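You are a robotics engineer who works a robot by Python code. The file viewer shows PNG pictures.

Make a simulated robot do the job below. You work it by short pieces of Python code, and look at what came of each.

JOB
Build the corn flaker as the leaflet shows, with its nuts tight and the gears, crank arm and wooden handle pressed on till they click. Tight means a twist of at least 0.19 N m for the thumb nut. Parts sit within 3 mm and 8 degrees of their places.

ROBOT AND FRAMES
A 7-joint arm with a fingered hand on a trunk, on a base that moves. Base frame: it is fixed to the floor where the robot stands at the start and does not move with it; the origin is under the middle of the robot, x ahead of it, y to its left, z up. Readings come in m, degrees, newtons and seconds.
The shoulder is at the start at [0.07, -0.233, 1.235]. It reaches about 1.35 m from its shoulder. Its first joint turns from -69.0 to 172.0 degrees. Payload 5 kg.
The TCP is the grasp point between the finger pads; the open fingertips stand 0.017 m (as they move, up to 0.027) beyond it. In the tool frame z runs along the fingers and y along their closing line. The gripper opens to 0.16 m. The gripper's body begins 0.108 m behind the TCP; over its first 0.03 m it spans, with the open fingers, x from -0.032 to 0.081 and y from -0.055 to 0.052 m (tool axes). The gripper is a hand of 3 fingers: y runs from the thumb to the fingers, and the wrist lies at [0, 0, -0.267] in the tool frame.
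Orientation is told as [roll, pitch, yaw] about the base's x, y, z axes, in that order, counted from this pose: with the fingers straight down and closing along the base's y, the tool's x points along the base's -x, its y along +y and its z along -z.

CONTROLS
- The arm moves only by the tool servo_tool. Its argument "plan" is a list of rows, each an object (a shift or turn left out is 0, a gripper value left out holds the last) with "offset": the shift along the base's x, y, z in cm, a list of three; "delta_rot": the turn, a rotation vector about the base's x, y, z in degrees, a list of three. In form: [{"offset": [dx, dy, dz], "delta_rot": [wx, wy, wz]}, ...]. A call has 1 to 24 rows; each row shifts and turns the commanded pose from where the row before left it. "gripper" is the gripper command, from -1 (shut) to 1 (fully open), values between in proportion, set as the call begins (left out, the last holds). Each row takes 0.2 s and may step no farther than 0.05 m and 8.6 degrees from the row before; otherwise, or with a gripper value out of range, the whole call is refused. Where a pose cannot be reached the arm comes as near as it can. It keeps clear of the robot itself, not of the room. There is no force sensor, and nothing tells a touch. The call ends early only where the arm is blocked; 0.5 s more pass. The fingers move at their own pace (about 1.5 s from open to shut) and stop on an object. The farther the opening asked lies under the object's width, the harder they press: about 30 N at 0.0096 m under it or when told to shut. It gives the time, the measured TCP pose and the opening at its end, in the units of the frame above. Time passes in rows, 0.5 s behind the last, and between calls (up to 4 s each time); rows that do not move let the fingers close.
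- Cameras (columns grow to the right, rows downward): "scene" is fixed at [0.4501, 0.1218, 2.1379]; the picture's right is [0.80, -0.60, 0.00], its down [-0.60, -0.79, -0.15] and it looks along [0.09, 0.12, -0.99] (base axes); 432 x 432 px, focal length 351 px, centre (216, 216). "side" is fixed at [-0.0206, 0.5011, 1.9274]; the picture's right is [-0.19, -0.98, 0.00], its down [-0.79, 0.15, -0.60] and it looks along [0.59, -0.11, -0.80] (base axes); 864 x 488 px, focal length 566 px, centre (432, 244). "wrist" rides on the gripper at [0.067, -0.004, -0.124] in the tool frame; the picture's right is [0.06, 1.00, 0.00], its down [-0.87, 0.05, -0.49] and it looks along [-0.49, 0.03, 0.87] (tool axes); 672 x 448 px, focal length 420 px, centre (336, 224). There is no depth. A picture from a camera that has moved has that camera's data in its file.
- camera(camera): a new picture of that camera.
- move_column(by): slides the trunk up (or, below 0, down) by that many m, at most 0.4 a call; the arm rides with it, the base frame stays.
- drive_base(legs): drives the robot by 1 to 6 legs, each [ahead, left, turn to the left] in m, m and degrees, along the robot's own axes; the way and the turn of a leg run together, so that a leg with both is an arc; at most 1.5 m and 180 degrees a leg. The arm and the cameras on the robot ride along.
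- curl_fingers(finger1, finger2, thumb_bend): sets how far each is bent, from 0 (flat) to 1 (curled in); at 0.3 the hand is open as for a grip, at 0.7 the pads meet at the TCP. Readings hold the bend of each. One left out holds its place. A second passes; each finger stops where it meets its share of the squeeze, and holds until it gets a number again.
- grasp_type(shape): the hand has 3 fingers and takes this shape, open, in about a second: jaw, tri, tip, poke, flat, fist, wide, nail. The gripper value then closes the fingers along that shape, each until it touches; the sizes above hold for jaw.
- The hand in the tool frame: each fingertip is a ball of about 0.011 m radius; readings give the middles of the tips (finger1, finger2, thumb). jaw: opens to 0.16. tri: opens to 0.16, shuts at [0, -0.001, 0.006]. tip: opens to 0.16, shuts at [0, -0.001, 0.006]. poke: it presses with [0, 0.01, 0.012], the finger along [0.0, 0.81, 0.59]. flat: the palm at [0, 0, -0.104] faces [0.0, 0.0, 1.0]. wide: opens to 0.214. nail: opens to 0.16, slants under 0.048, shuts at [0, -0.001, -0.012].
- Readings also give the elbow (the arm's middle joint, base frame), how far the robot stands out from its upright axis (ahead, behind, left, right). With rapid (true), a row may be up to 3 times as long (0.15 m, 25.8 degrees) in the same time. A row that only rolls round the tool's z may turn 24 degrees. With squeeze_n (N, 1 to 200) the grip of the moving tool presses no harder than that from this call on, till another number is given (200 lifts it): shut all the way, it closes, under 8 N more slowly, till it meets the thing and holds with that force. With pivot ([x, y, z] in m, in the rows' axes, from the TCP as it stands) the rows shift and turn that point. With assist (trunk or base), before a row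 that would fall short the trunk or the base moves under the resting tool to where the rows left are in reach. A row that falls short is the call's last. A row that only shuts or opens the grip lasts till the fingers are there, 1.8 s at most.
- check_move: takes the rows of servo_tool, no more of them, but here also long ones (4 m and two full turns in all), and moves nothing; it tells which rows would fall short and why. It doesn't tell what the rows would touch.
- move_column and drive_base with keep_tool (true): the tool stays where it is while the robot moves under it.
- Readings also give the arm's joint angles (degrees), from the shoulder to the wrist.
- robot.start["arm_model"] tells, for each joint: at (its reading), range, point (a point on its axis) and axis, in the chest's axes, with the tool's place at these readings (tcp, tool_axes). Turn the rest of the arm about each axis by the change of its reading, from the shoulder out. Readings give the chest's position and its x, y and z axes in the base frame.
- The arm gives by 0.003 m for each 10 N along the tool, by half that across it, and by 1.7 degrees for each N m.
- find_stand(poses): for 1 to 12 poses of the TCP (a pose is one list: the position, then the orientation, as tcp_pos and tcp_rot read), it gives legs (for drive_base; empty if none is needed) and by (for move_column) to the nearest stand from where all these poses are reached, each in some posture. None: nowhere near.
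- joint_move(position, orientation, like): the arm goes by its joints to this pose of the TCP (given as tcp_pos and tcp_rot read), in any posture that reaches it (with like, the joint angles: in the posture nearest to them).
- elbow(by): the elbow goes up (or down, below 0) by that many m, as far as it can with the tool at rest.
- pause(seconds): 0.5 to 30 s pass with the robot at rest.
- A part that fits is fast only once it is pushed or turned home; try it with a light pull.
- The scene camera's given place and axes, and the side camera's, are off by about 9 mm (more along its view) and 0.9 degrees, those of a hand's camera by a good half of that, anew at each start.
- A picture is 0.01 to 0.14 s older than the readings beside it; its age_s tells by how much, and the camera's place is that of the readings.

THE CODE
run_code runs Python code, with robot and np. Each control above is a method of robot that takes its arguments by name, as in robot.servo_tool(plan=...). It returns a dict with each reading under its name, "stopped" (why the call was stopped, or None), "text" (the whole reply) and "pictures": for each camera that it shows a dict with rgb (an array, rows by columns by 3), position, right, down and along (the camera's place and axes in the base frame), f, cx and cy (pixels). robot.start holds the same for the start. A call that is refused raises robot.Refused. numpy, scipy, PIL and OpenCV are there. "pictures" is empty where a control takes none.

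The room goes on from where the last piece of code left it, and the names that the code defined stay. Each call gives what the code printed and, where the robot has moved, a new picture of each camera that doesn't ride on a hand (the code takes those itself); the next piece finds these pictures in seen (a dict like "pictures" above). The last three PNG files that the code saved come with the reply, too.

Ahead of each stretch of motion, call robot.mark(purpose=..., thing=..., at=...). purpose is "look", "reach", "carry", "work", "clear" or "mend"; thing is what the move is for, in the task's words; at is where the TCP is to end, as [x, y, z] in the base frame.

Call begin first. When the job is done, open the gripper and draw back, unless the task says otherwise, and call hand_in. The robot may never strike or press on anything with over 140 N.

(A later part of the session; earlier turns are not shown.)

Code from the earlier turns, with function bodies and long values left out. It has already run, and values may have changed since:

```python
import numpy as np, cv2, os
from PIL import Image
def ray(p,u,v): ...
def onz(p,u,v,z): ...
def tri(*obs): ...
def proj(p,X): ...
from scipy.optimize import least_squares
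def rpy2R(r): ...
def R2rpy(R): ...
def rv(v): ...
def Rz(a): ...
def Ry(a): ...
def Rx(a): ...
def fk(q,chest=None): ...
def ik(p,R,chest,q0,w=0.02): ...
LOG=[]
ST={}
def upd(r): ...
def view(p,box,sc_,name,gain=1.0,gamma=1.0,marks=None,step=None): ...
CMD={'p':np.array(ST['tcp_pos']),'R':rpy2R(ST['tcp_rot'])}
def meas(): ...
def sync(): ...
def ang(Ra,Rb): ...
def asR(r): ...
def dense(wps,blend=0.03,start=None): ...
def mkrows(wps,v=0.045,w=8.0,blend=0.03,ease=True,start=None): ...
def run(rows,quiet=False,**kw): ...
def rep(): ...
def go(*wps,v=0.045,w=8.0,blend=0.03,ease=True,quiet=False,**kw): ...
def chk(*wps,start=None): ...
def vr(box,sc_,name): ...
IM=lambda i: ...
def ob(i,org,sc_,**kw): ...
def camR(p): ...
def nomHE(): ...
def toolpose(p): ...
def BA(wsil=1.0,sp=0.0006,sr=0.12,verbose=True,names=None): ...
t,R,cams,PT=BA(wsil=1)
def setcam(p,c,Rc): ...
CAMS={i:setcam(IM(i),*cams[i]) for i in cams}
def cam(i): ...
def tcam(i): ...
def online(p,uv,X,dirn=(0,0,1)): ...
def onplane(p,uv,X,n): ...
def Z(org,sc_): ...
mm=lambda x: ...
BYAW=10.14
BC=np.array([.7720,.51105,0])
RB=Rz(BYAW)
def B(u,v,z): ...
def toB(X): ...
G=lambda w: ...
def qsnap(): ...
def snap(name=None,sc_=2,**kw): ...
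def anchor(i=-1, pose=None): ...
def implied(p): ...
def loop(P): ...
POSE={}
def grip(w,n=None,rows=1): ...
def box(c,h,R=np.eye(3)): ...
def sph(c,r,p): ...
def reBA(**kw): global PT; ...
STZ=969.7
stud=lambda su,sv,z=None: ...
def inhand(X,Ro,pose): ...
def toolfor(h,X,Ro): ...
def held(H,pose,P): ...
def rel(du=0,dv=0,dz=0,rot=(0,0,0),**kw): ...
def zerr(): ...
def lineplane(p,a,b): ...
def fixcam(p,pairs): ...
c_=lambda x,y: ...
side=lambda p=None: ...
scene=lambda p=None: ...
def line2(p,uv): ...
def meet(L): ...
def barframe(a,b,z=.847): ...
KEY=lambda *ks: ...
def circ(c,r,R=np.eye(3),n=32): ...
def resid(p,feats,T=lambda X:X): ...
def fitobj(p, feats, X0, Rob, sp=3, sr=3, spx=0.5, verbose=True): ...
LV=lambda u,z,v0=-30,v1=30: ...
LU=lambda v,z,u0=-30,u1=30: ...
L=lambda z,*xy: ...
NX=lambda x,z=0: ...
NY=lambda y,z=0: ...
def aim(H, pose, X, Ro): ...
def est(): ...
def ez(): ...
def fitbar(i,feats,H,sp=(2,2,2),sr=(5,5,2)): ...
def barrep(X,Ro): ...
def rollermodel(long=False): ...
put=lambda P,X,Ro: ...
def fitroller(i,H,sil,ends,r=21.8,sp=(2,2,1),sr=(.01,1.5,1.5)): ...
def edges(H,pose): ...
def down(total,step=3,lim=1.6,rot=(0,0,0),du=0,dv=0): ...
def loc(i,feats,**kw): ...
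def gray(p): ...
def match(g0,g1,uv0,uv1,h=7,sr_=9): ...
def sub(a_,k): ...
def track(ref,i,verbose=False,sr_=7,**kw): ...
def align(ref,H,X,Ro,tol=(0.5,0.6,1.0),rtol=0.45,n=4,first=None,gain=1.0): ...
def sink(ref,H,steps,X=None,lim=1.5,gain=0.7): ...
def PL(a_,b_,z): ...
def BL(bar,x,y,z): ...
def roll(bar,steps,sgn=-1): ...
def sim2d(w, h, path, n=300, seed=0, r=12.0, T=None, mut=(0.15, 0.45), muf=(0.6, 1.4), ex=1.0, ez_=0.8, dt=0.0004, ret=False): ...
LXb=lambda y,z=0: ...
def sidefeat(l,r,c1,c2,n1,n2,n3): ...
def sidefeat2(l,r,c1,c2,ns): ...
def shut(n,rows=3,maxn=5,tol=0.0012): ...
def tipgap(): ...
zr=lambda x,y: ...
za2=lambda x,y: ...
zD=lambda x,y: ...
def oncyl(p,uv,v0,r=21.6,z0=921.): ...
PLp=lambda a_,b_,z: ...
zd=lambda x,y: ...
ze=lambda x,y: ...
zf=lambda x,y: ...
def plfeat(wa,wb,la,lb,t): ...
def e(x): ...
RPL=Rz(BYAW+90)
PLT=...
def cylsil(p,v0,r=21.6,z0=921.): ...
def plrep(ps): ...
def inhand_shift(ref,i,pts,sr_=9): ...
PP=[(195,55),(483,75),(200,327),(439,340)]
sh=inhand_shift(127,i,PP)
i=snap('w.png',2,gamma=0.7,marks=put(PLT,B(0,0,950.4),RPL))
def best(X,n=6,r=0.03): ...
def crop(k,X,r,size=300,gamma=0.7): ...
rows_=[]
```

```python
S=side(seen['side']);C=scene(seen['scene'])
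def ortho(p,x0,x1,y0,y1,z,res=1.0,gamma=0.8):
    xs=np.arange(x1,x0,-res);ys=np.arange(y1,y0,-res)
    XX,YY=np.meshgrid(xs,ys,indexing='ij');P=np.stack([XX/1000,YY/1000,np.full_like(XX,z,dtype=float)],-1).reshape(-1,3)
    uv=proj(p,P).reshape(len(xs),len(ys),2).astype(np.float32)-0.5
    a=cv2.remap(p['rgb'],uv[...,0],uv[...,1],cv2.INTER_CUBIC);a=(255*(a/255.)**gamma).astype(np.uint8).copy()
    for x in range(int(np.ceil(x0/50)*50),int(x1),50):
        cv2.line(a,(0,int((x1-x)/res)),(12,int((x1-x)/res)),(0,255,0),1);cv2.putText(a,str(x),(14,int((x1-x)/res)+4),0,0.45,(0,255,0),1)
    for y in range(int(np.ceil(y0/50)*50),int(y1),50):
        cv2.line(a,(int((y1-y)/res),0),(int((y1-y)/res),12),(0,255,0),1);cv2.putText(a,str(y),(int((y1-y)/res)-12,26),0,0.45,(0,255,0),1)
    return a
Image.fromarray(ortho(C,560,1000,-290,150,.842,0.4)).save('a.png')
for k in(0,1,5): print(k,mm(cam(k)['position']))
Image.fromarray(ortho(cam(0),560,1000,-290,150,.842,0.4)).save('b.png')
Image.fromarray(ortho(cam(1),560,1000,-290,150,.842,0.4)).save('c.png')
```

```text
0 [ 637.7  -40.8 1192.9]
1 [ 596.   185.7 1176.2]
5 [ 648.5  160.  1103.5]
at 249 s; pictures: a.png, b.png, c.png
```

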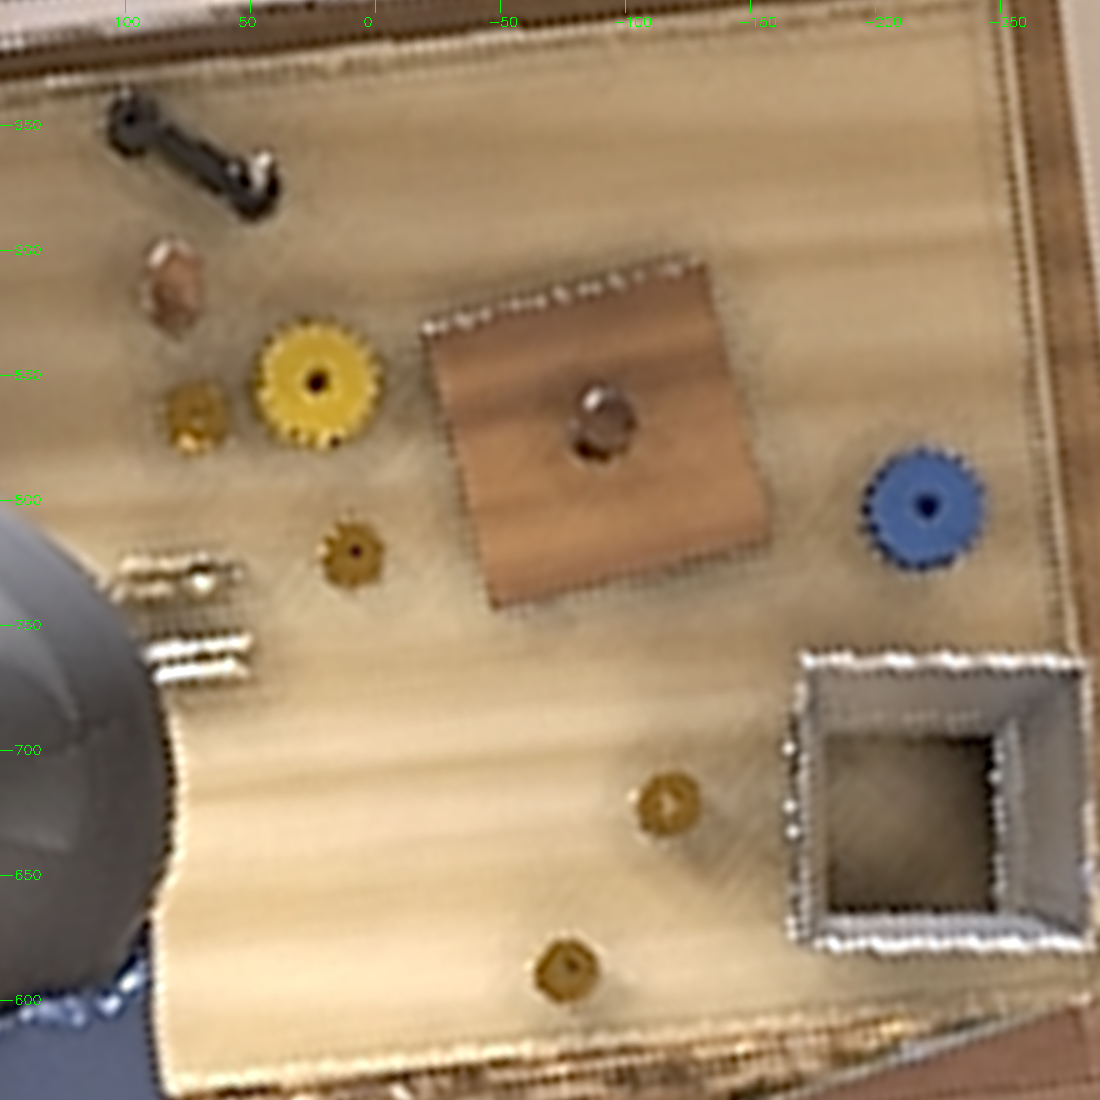

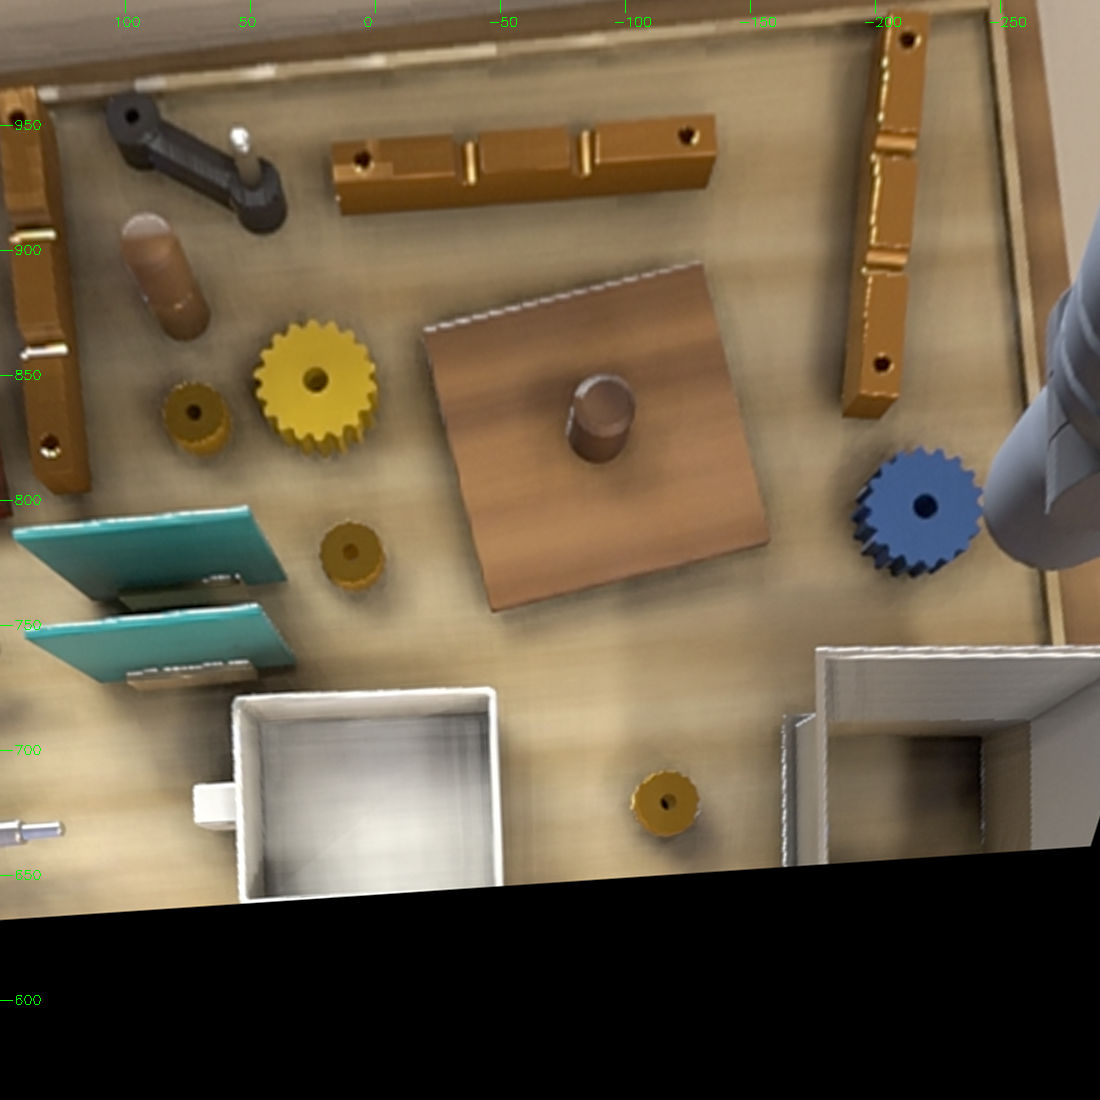

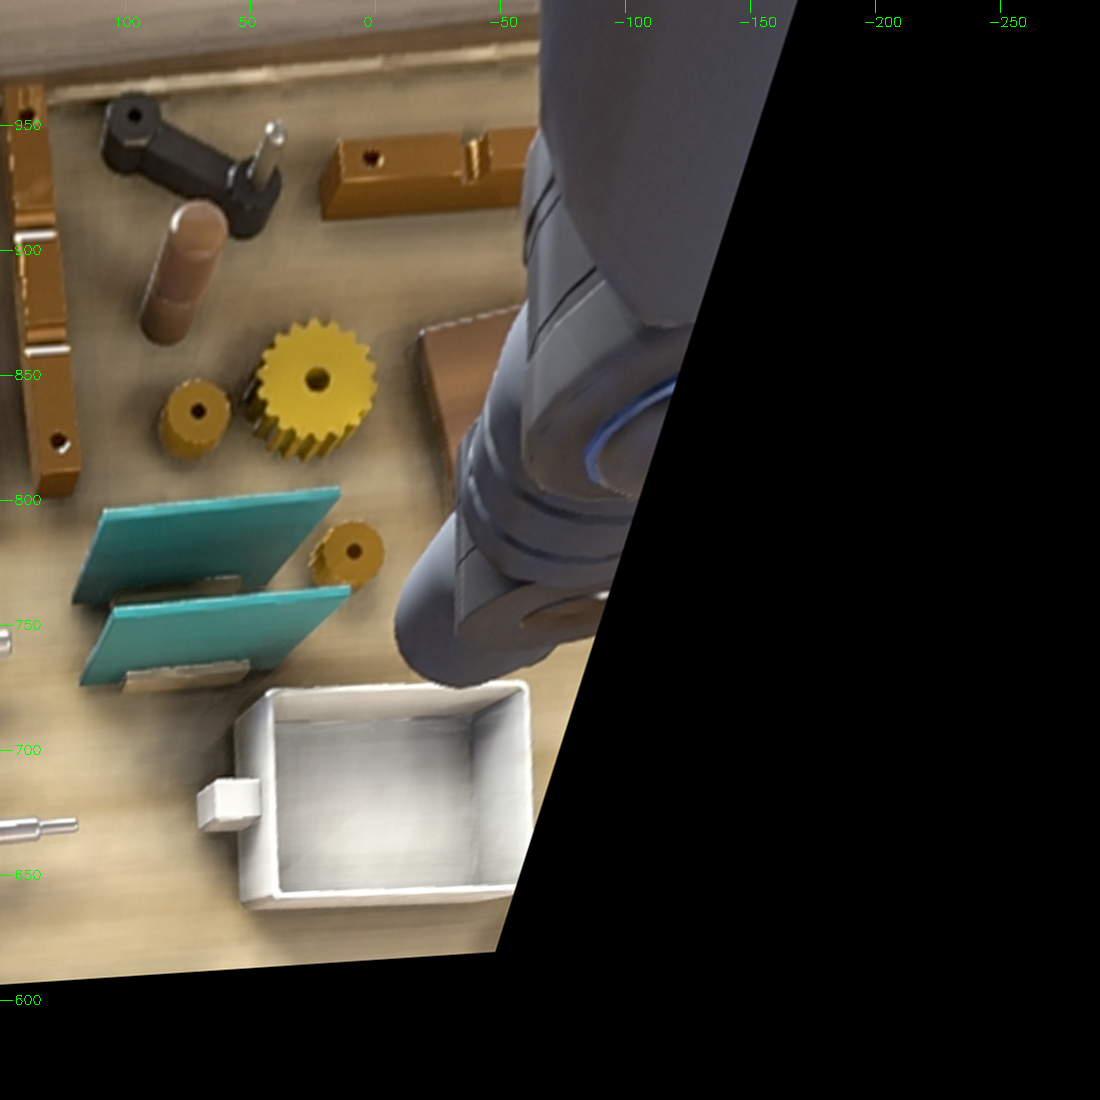

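```python
def handsph(w):
    t=w/2+11;out=[]
    for x in(-15,15):
        a,b,c=np.array([x,t,6.]),np.array([x,t+18,-15.]),np.array([x,t+33,-52.])
        out+=[(a+(b-a)*s,11+2*s) for s in np.linspace(0,1,4)]+[(b+(c-b)*s,13+2*s) for s in np.linspace(0.25,1,4)]
    a,b,c=np.array([0,-t,5.]),np.array([0,-t-14,-19.]),np.array([0,-t-36,-53.])
    out+=[(a+(b-a)*s,12+3*s) for s in np.linspace(0,1,4)]+[(b+(c-b)*s,15+3*s) for s in np.linspace(0.25,1,4)]
    return np.array([o[0] for o in out]),np.array([o[1] for o in out])
def dcyl(P,c,r,top):
    dr=np.hypot(P[:,0]-c[0],P[:,1]-c[1])-r;dz=P[:,2]-top
    return np.where((dr>0)&(dz>0),np.hypot(dr,dz),np.maximum(dr,dz))
def dbox(P,c,yaw,h,top):
    q=np.abs((P[:,:2]-c)@Rz(yaw)[:2,:2])-h;q=np.c_[q,P[:,2]-top]
    return np.linalg.norm(np.maximum(q,0),axis=1)+np.minimum(q.max(1),0)
OBS={'nutA':lambda P:dcyl(P,(679.1,-116.5),13,844),'nutB':lambda P:dcyl(P,(778.6,9.1),13,844),'nutC':lambda P:dcyl(P,(833.5,71.5),13,844),'nutD':lambda P:dcyl(P,(612.1,-74.2),13,844),
 'yellow':lambda P:dcyl(P,(847.1,23.6),24.5,843),'blue':lambda P:dcyl(P,(796.6,-219.5),24.5,843),'handle':lambda P:dcyl(P,(881,80.3),10.5,871),
 'lid':lambda P:dbox(P,(826.5,-88.3),14,(57.5,57),840),'knob':lambda P:dcyl(P,(826.5,-88.3),12.5,862),'hold1':lambda P:dbox(P,(770,78),5.5,(8,26),841),'hold2':lambda P:dbox(P,(736,75),5.5,(8,26),841),
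 'hopper':lambda P:dbox(P,(670,-214),0,(57,57),886),'crank':lambda P:dbox(P,(938,72),61,(38,10),844),'pin':lambda P:dcyl(P,(926,48),4,863),
 'rimF':lambda P:dbox(P,(577,0),5.5,(2.5,260),833)}
def clear(c,yaw,w,skip=(),off=2.9,z=847.5,R=None):
    Pq,r=handsph(w);R=rpy2R([0,0,yaw]) if R is None else R;P=np.array([c[0],c[1],z])+(Pq-[0,off,0])@R.T
    return min((float((f(P)-r).min()),k) for k,f in OBS.items() if k not in skip)
for nm in('nutA','nutB','nutC','nutD'):
    print(nm,[(y,round(clear(PT[nm]*1000,y,33,(nm,),off=1)[0]),clear(PT[nm]*1000,y,33,(nm,),off=1)[1][:4]) for y in range(-90,270,15)])
```

```text
nutA [(-90, 12, 'hopp'), (-75, 9, 'hopp'), (-60, -5, 'hopp'), (-45, -14, 'hopp'), (-30, -19, 'hopp'), (-15, -22, 'hopp'), (0, -23, 'hopp'), (15, -22, 'hopp'), (30, -19, 'hopp'), (45, -14, 'hopp'), (60, -4, 'hopp'), (75, 10, 'hopp'), (90, 11, 'hopp'), (105, -2, 'hopp'), (120, -12, 'hopp'), (135, -19, 'hopp'), (150, -22, 'hopp'), (165, -23, 'hopp'), (180, -21, 'hopp'), (195, -23, 'hopp'), (210, -22, 'hopp'), (225, -19, 'hopp'), (240, -12, 'hopp'), (255, -2, 'hopp')]
nutB [(-90, 1, 'yell'), (-75, 3, 'yell'), (-60, 0, 'yell'), (-45, 0, 'yell'), (-30, -1, 'hold'), (-15, -1, 'hold'), (0, 1, 'hold'), (15, 0, 'hold'), (30, -1, 'hold'), (45, 0, 'hold'), (60, 5, 'hold'), (75, 7, 'yell'), (90, 3, 'yell'), (105, 2, 'yell'), (120, 4, 'yell'), (135, 10, 'lid'), (150, 6, 'lid'), (165, 4, 'hold'), (180, 1, 'hold'), (195, 1, 'hold'), (210, 4, 'hold'), (225, 4, 'lid'), (240, 2, 'yell'), (255, 0, 'yell')]
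nutC [(-90, -17, 'hand'), (-75, -12, 'hand'), (-60, -22, 'hand'), (-45, -10, 'hand'), (-30, 0, 'hand'), (-15, -7, 'yell'), (0, -12, 'yell'), (15, -12, 'yell'), (30, -12, 'yell'), (45, -8, 'yell'), (60, -1, 'yell'), (75, -5, 'hand'), (90, -15, 'hand'), (105, -19, 'hand'), (120, -9, 'hand'), (135, -7, 'yell'), (150, -12, 'yell'), (165, -12, 'yell'), (180, -12, 'yell'), (195, -8, 'yell'), (210, -12, 'yell'), (225, -12, 'yell'), (240, -12, 'yell'), (255, -18, 'hand')]
nutD [(-90, -2, 'rimF'), (-75, -2, 'rimF'), (-60, -2, 'rimF'), (-45, -2, 'rimF'), (-30, 1, 'rimF'), (-15, 6, 'rimF'), (0, 5, 'rimF'), (15, 0, 'rimF'), (30, -2, 'rimF'), (45, -2, 'rimF'), (60, -2, 'rimF'), (75, -2, 'rimF'), (90, -2, 'rimF'), (105, -2, 'rimF'), (120, -2, 'rimF'), (135, -2, 'rimF'), (150, -2, 'rimF'), (165, -2, 'rimF'), (180, 1, 'rimF'), (195, 6, 'rimF'), (210, 5, 'rimF'), (225, 0, 'rimF'), (240, -2, 'rimF'), (255, -2, 'rimF')]
at 249 s; pictures: none, as the robot has not moved
```

```python
anchor(131)
def overnut(c,yaw,z,off=1.5):
    P=np.array([c[0],c[1],z/1000])-rpy2R([0,0,yaw])@np.array([0,off/1000,0]);return P
cB=PT['nutB'].copy();yn=135
robot.mark(purpose='reach',thing='thumb nut 1',at=overnut(cB,yn,847).tolist())
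go((B(0,0,985),100),v=0.03,ease=False,quiet=True)
go((B(0,-60,1010),104),(np.array([.78,.20,.99]),125),(overnut(cB,yn,915),yn),(overnut(cB,yn,876),yn),blend=0.035,gripper=G(0.035))
NUT=[circ([0,0,0],.013),circ([0,0,0],.0032),circ([0,0,-.0155],.013)]
i=snap('w.png',2,marks=put(NUT,cB,np.eye(3)));print(mm(ST['fingertips']).tolist())
view(cam(i),(270,110,400,230),8,'a.png',gamma=0.7);
```

```text
t 253.5 tcp [0.7789 0.0116 0.8763] [0.0, 0.1, 135.1] err mm [-0.7  1.4  0.3] deg [-0.07 -0.07  0.1 ] w 0.0339 q [113.8, 44.0, -126.3, 101.5, -68.0, 12.3, -80.5]
snap 132 pose [779.1  11.7 876. ] [  0.02   0.08 135.07] vs cmd [-0.5  1.5 -0. ] [-0.07 -0.04  0.07]
[[14.8, 27.9, 5.9], [-15.0, 28.7, 7.3], [-0.3, -29.2, 4.7]]
at 253 s; pictures: scene, side, w.png, a.png
```

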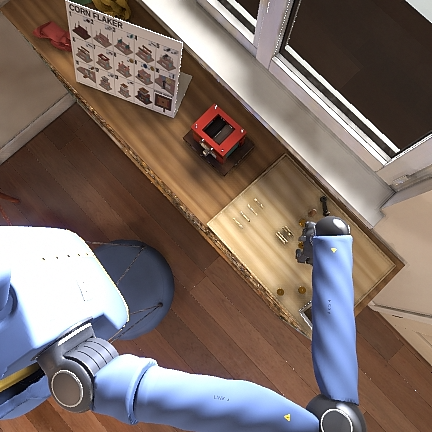

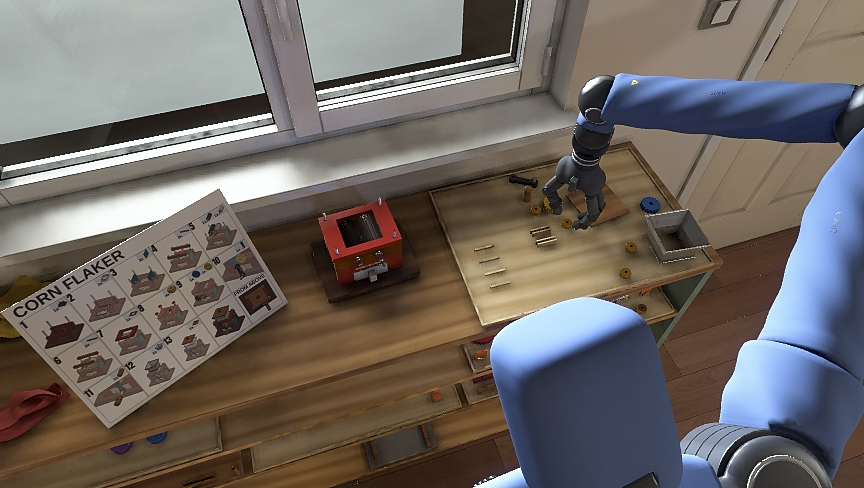

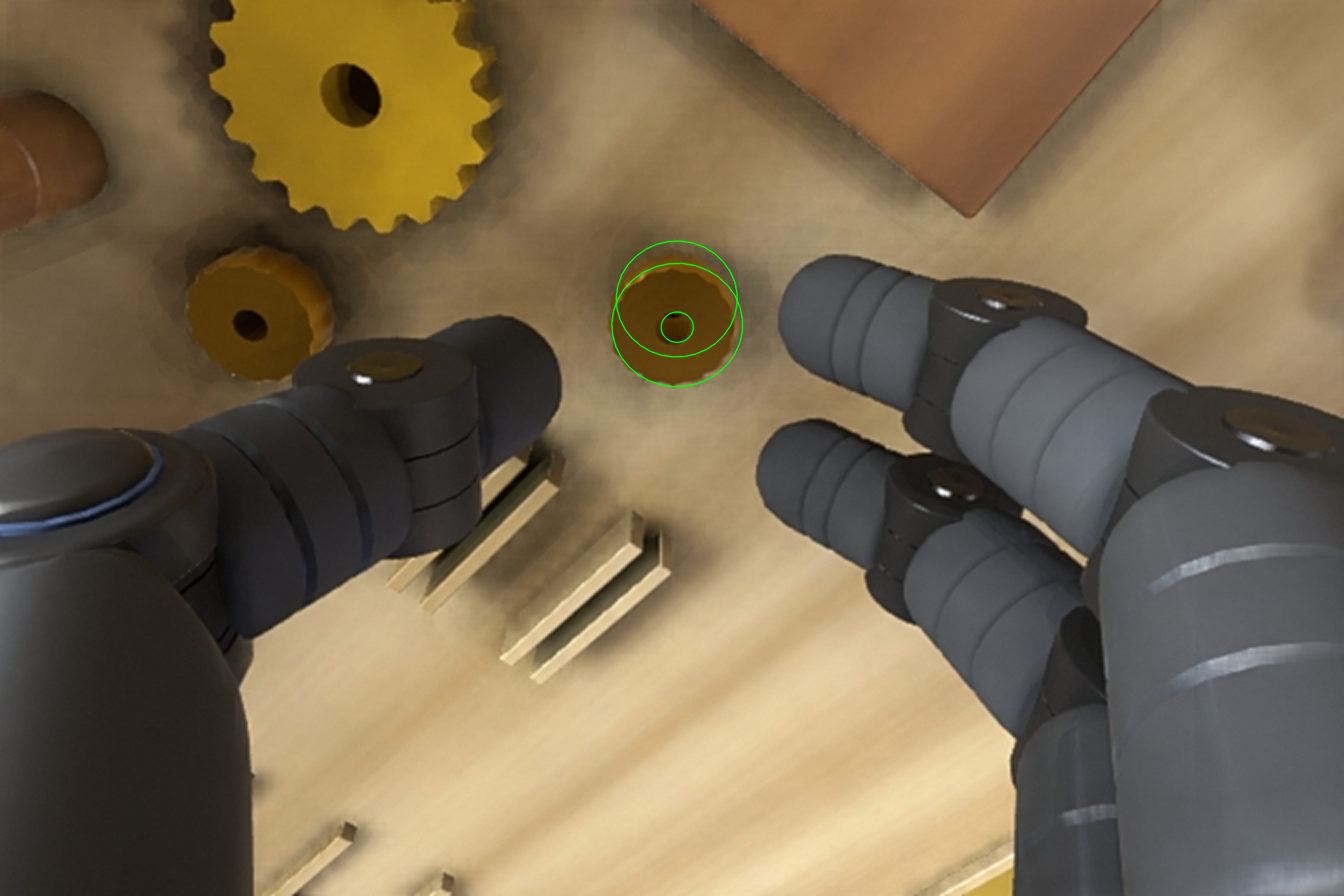

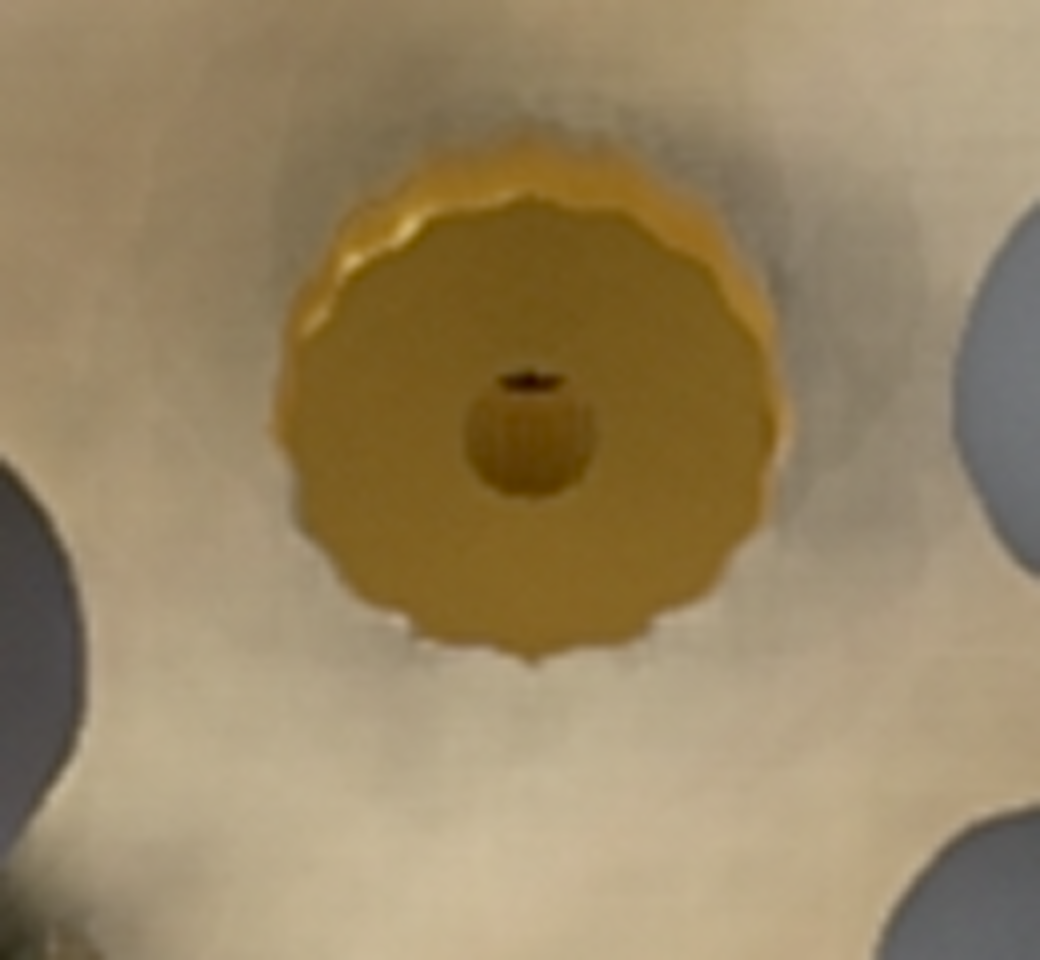

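```python
p=cam(132);z8=Z((270,110),8)
c=onz(p,*z8(530,432),.843);print(mm(c),'dia',np.linalg.norm(onz(p,*z8(530,195),.843)-onz(p,*z8(532,664),.843)),np.linalg.norm(onz(p,*z8(275,425),.843)-onz(p,*z8(788,430),.843)),'hole',np.linalg.norm(onz(p,*z8(463,432),.843)-onz(p,*z8(598,432),.843)))
T=onz(p,*z8(530,195),.843);print('height',mm(T-online(p,z8(526,128),T,np.array([0,0,1.]))[0]))
anchor(132)
go((overnut(c,yn,845.5,2.5),yn),v=0.015)
run([{'offset':[0,0,0]}]*2,gripper=-1,squeeze_n=15);print(mm(ST['fingertips']).tolist())
i=snap('w0.png',2)
```

```text
[778.9  10.  843. ] dia 0.024843319885654823 0.025560877097302228 hole 0.006730801225758984
height [ 0.   0.  11.2]
t 254.6 tcp [0.7797 0.0117 0.847 ] [0.0, 0.1, 135.0] err mm [-1.  -0.1  1.5] deg [-0.07 -0.07 -0.  ] w 0.0344 q [111.3, 43.7, -126.4, 100.4, -66.5, 10.8, -80.8]
t 255.5 tcp [0.7806 0.0118 0.8457] [-0.5, 0.1, 135.2] err mm [-0.1 -0.   0.2] deg [ 0.28 -0.42  0.2 ] w 0.0162 q [111.2, 43.9, -126.3, 100.5, -66.1, 10.6, -80.9]
[[14.7, 18.5, 6.3], [-14.7, 18.2, 6.9], [-0.5, -21.0, 4.2]]
snap 133 pose [781.8  12.8 846.6] [ -0.49   0.11 135.17] vs cmd [1.1 1.  1.1] [ 0.27 -0.42  0.17]
at 256 s; pictures: scene, side, w0.png
```

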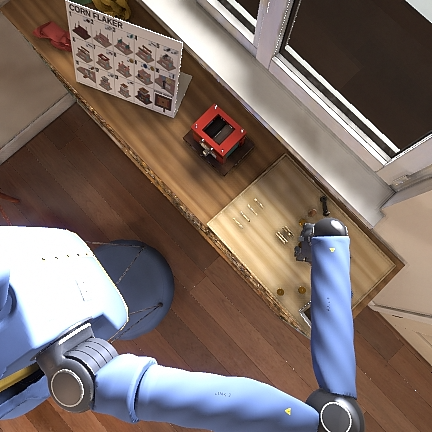

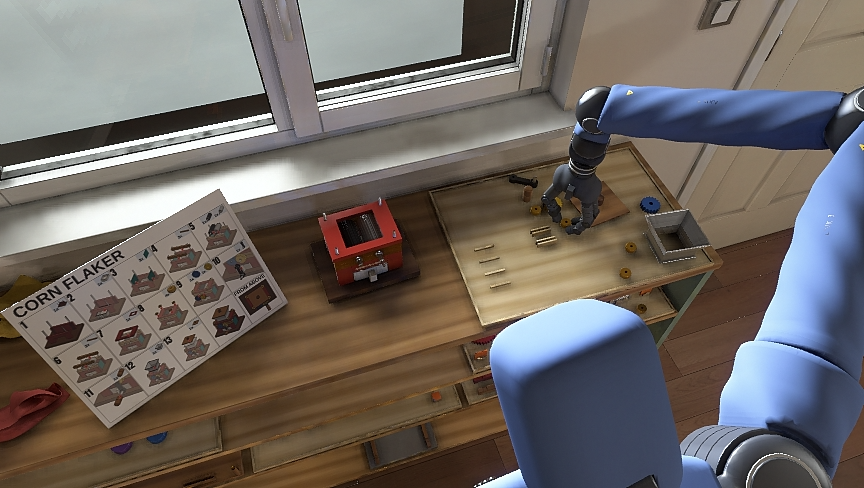

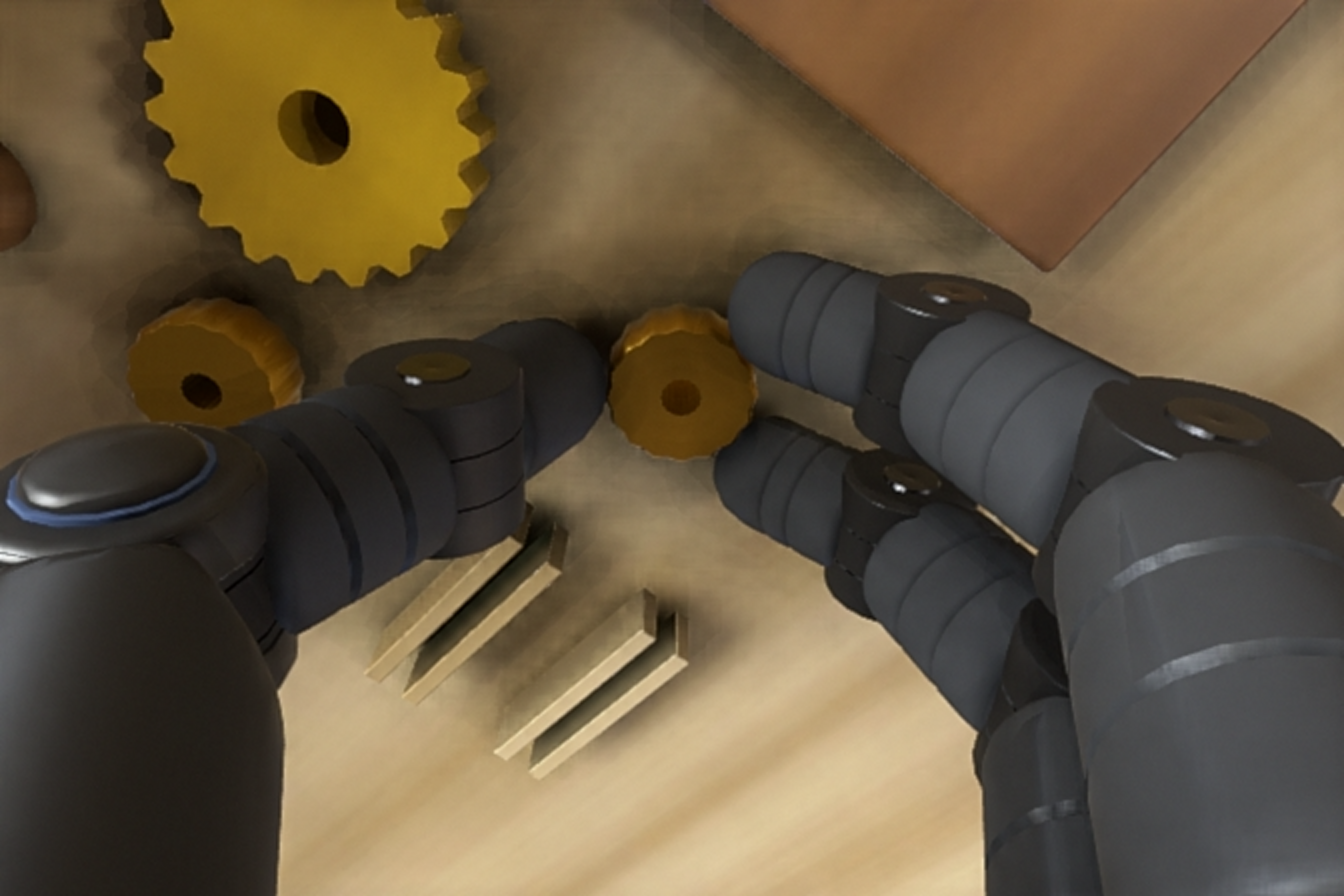

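```python
robot.mark(purpose='carry',thing='thumb nut 1',at=stud(-1,1,988).tolist())
go((CMD['p']+[0,0,.03],140),v=0.02,ease=False)
i=snap('w0.png',2)
NH=15.3
assert ST['grip_width']>0.010
YT=250
tgt=overnut(stud(-1,1),YT,STZ+18.7+7,2.7)
wps=[(np.array([.77,.10,.98]),175),(np.array([.73,.40,1.025]),235),(tgt+[0,0,.015],YT),(tgt,YT)]
chk(*wps)
go(*wps,w=8.4,blend=0.04)
M=put(PLT,B(0,0,950.4),RPL)+[stud(a_,b_) for a_ in(-1,1) for b_ in(-1,1)]
i=snap('w.png',2,marks=M,gamma=0.8);print(mm(ST['fingertips']).tolist())
```

```text
t 256.4 tcp [0.7811 0.0117 0.8748] [0.0, 0.0, 140.1] err mm [ 0.4 -0.1 -0.7] deg [-0.   0.   0.1] w 0.015 q [113.5, 44.0, -126.1, 100.9, -68.0, 12.5, -85.9]
snap 134 pose [781.7  11.7 875.2] [ -0.02   0.02 140.13] vs cmd [ 1.  -0.1 -0.3] [ 0.   -0.03  0.13]
every row is in reach
fingertips at the last pose, as now bent (base frame): [[0.73, 0.574, 0.989], [0.72, 0.546, 0.989], [0.692, 0.572, 0.991]]
t 260.2 tcp [0.7101 0.5681 0.9952] [-0.2, 0.0, -109.9] err mm [ 1.3  1.6 -0.2] deg [0.07 0.19 0.1 ] w 0.0147 q [120.1, -2.6, -115.3, 91.8, -62.2, 29.3, -155.2]
snap 135 pose [710.7 568.1 995.2] [  -0.24    0.02 -109.9 ] vs cmd [ 1.9  1.5 -0.2] [0.1  0.22 0.1 ]
[[15.0, 17.5, 5.8], [-15.6, 17.5, 6.6], [-0.2, -18.0, 4.1]]
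at 260 s; pictures: scene, side, w0.png, w.png
```

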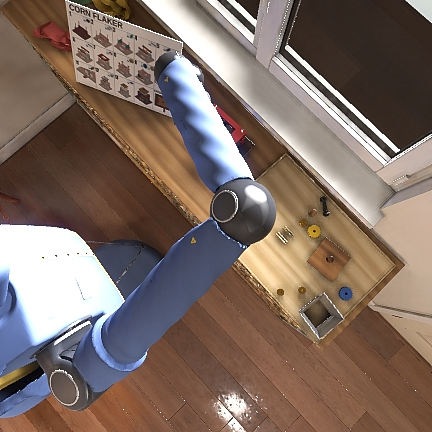

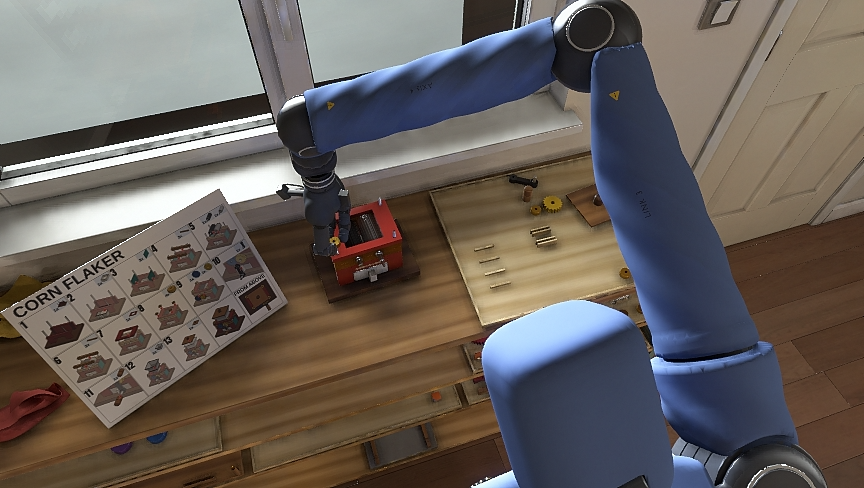

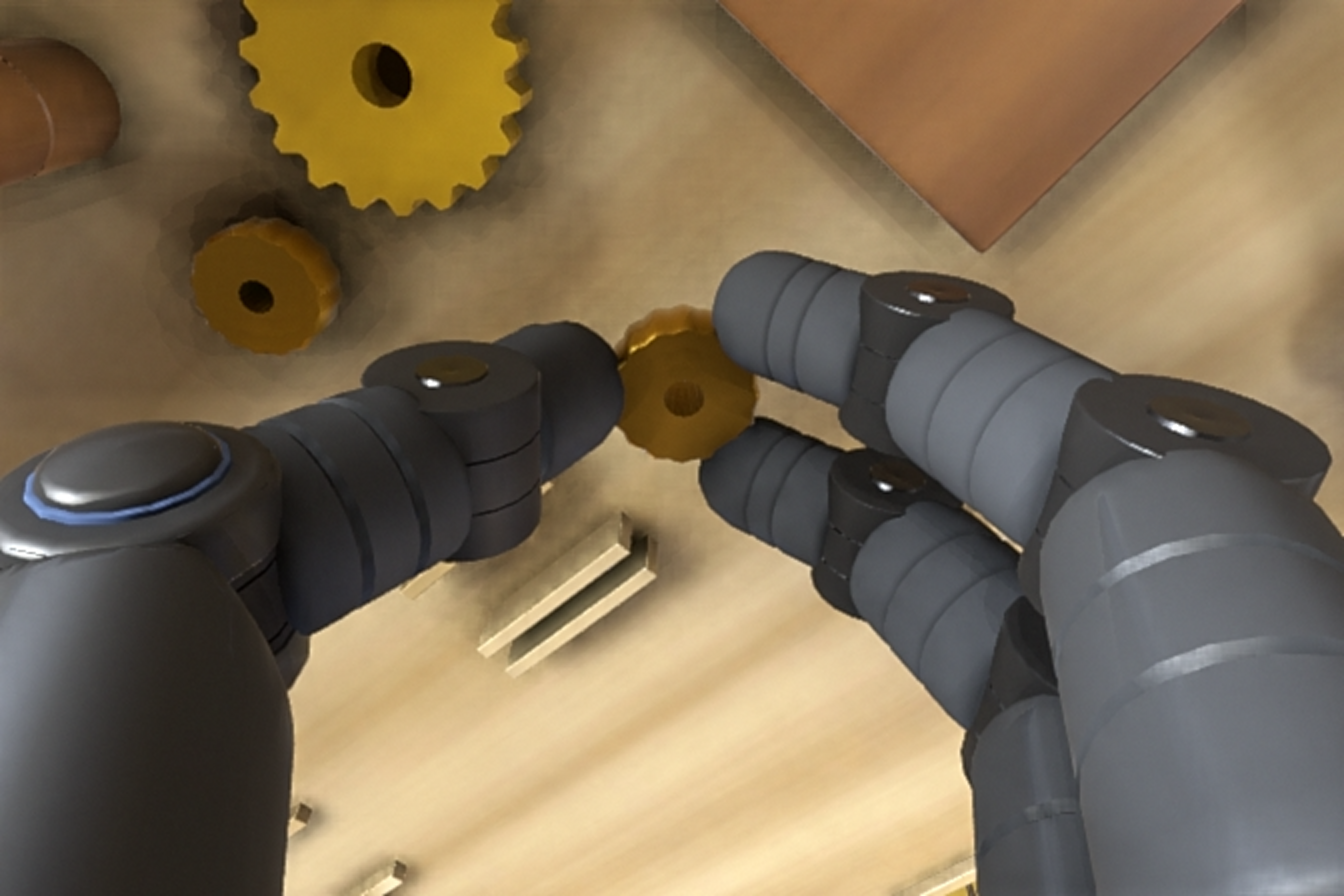

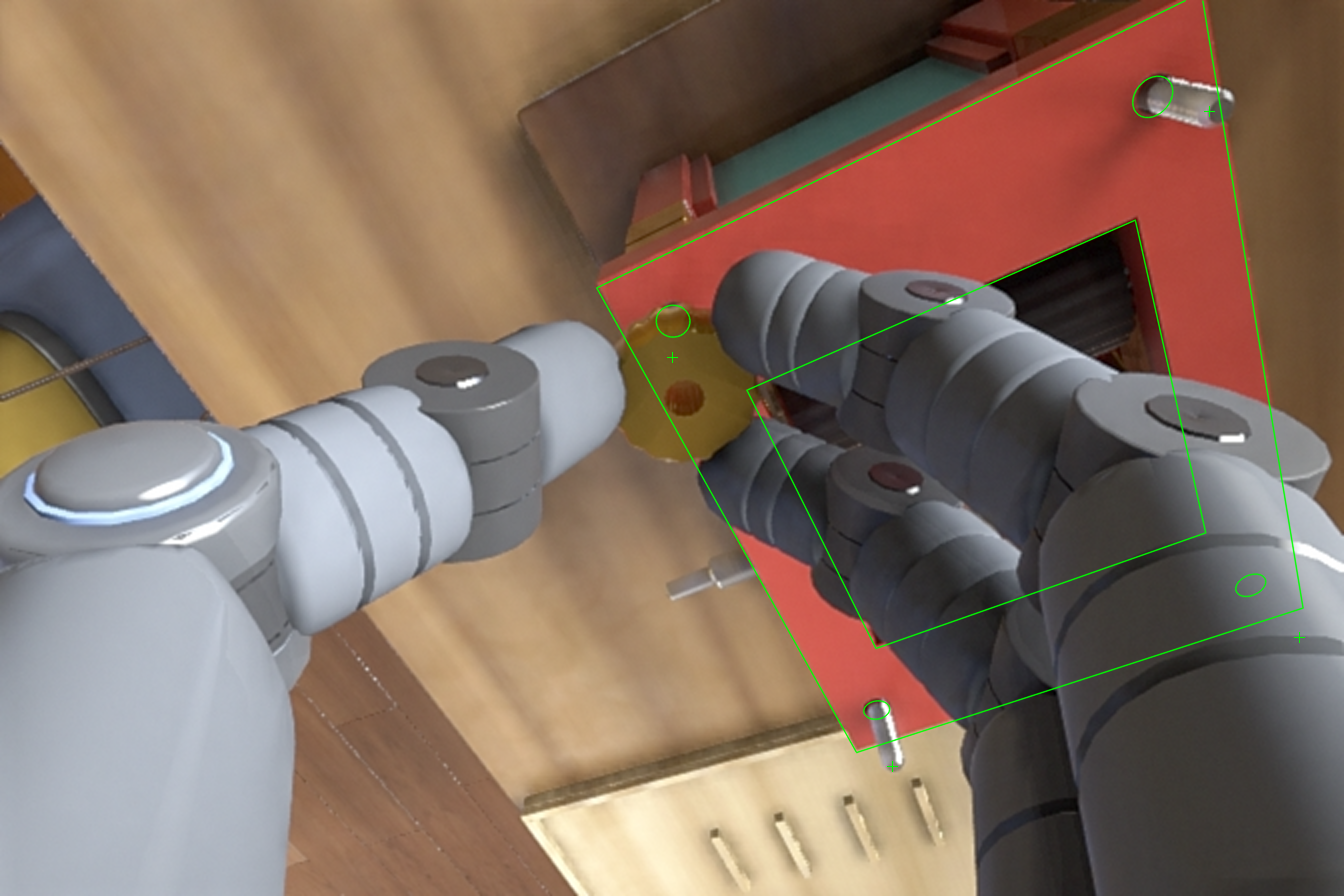

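```python
from scipy.ndimage import map_coordinates as mc
def edgepts(p,segs,sr=4,step=12,test=None):
    # segs: (A,B,inside point) ; finds the edge along each segment where the inner side is plate red
    img=p['rgb'].astype(np.float32);out=[]
    for A,Bq,I in segs:
        n_=max(2,int(np.linalg.norm(Bq-A)*1000/step*2));pts=[]
        for s in np.linspace(0.06,0.94,n_):
            X=A+(Bq-A)*s
            if (X-p['position'])@p['along']<0.03: continue
            uv=proj(p,X);t=proj(p,X+(Bq-A)*0.01)-uv;t/=np.linalg.norm(t);n=np.array([-t[1],t[0]])
            if (proj(p,X+I*0.001)-uv)@n<0: n=-n
            if min(uv[0],uv[1],672-uv[0],448-uv[1])<sr+5: continue
            ks=np.arange(-sr-3,sr+3.01,0.5)
            prof=np.mean([np.stack([mc(img[...,c],[uv[1]-.5+ks*n[1]+j*t[1],uv[0]-.5+ks*n[0]+j*t[0]],order=1) for c in range(3)],1) for j in(-2,-1,0,1,2)],0)
            inn=prof[-4:].mean(0)
            if not (test or (lambda c:c[0]>1.7*c[1] and c[0]>1.7*c[2] and c[0]>70))(inn): continue
            dd=np.linalg.norm(prof-inn,axis=1)
            g=np.linalg.norm(prof[2:]-prof[:-2],axis=1);g[:4]=0;g[-4:]=0
            cand=[k for k in range(1,len(g)-1) if g[k]>=g[k-1] and g[k]>=g[k+1] and g[k]>max(10,0.3*g.max())]
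            if not cand: continue
            k=cand[-1];pts.append(uv+n*(ks[1]+0.5*sub(g,k)))
        if pts: out.append(([A,Bq],pts))
    return out
def platesegs(X,R_):
    out=[]
    for (a,b),sg in(((.0781,.06115),1),((.04255,.04255),-1)):
        Cn=np.array([[-a,-b,0],[a,-b,0],[a,b,0],[-a,b,0]])
        for k in range(4):
            m=(Cn[k]+Cn[(k+1)%4])/2;out.append((X+R_@Cn[k],X+R_@Cn[(k+1)%4],-sg*R_@m/np.linalg.norm(m)))
    return out
def prune(p,F,tol):
    out=[]
    for X,pts in F:
        e=resid(p,[(X,pts)]);keep=[q for q,r in zip(pts,e) if abs(r)<tol]
        if keep: out.append((X,keep))
    return out
def locplate(i,extra=[],verbose=True):
    CAMS.pop(i,None);F=edgepts(cam(i),platesegs(*PLP),sr=6)
    loc(i,F+extra,verbose=False,spx=1.0);F=prune(cam(i),edgepts(cam(i),platesegs(*PLP),sr=3),1.3)
    ps=loc(i,F+extra,verbose=False,spx=0.8);e=resid(cam(i),F)
    if verbose: print('locplate',i,'n',len(e),'rms',round(float(np.sqrt((e**2).mean())),2),'corr',mm(ps[0]-toolpose(LOG[i])[0]),'at',toB(ps[0]))
    return ps
PLP=(B(0,0,950.4),RPL)
a=view(cam(131),(160,315,220,380),8,None,gamma=0.8);b=view(cam(131),(415,325,475,390),8,None,gamma=0.8)
c=view(cam(135),(560,25,620,90),8,None,gamma=0.8);d=view(cam(135),(415,335,475,400),8,None,gamma=0.8)
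Image.fromarray(np.vstack([np.hstack([a,b]),np.hstack([c,d])])).save('a.png')
view(cam(135),(295,140,395,240),10,'b.png',gamma=0.7)
for k in(131,135): locplate(k);print([np.round(proj(cam(k),stud(a_,b_)),1).tolist() for a_ in(-1,1) for b_ in(-1,1)])
```

```text
locplate 131 n 108 rms 0.2 corr [ 0.6 -0.9 -0.4] at [ -0.8  -0.5 954.9]
[[563.4, -2.3], [449.9, 381.4], [122.7, -39.0], [183.6, 368.4]]
locplate 135 n 63 rms 0.27 corr [-0.3 -1.  -0.2] at [-50.7  66.  995. ]
[[446.1, 382.4], [336.5, 176.4], [650.8, 317.9], [606.5, 53.2]]
at 260 s; pictures: a.png, b.png
```

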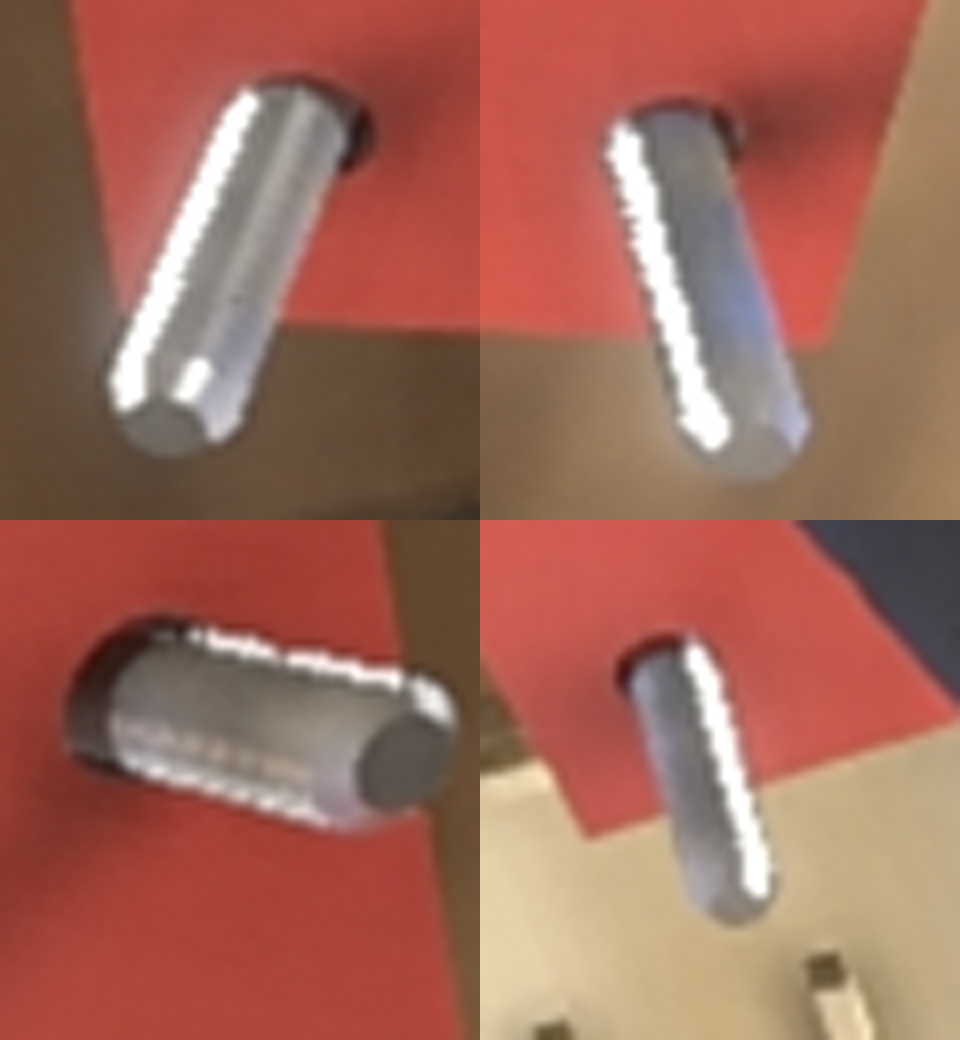

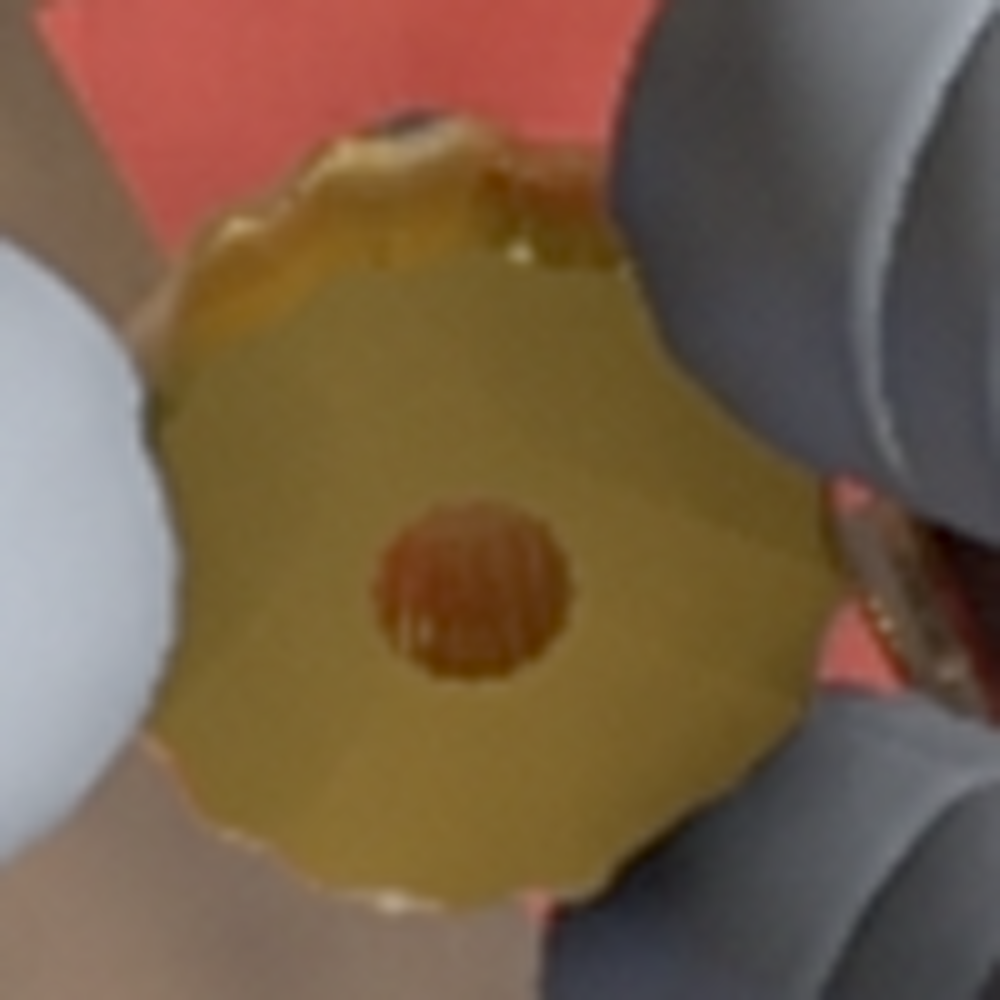

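```python
obs=[(131,(1,1),(180.6,368.5)),(131,(-1,1),(448.1,381.5)),(135,(1,1),(610.6,55.3)),(135,(-1,-1),(447.3,383.1))]
def e(x): return np.concatenate([proj(cam(k),BC+RB@(Rz(x[3])@np.array([s[0]*50.1,s[1]*64.4,STZ])+x[:3])/1000)-uv for k,s,uv in obs])
x=least_squares(e,np.zeros(4)).x;print(x,e(x).round(1))
PLP=(B(-x[0],-x[1],950.4),Rz(BYAW+90-x[3]));STZ2=STZ+x[2]
ps=locplate(135)
def tray(i,uv):
    pt,Rt=POSE[i] if i in POSE else toolpose(LOG[i]);o,d=ray(cam(i),*uv);return Rt.T@(o-pt)*1000,Rt.T@d
o,d=tray(135,Z((295,140),10)(474,591))
for z in(2,3.3,5): print(z,(o+d*(z-o[2])/d[2]).round(2))
o2,d2=tray(135,Z((295,140),10)(455,912));o3,d3=tray(135,Z((295,140),10)(470,252));o4,d4=tray(135,Z((295,140),10)(845,570))
for z in(2,3.3,5):
    c_=o+d*(z-o[2])/d[2];print(z,[round(float(np.linalg.norm(oo+dd*(z-oo[2])/dd[2]-c_)),2) for oo,dd in((o2,d2),(o3,d3),(o4,d4))])
```

```text
[ 0.5884 -0.6657  0.5871 -0.2302] [-0.1 -0.6  0.2  0.2 -0.  -0.6 -0.   0.6]
locplate 135 n 62 rms 0.25 corr [-1.  -0.6 -0.4] at [-51.4  66.5 994.9]
2 [0.69 3.31 2.  ]
3.3 [0.06 3.38 3.3 ]
5 [-0.77  3.46  5.  ]
2 [12.48, 12.09, 12.42]
3.3 [12.61, 12.21, 12.55]
5 [12.78, 12.38, 12.71]
at 260 s; pictures: none, as the robot has not moved
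```

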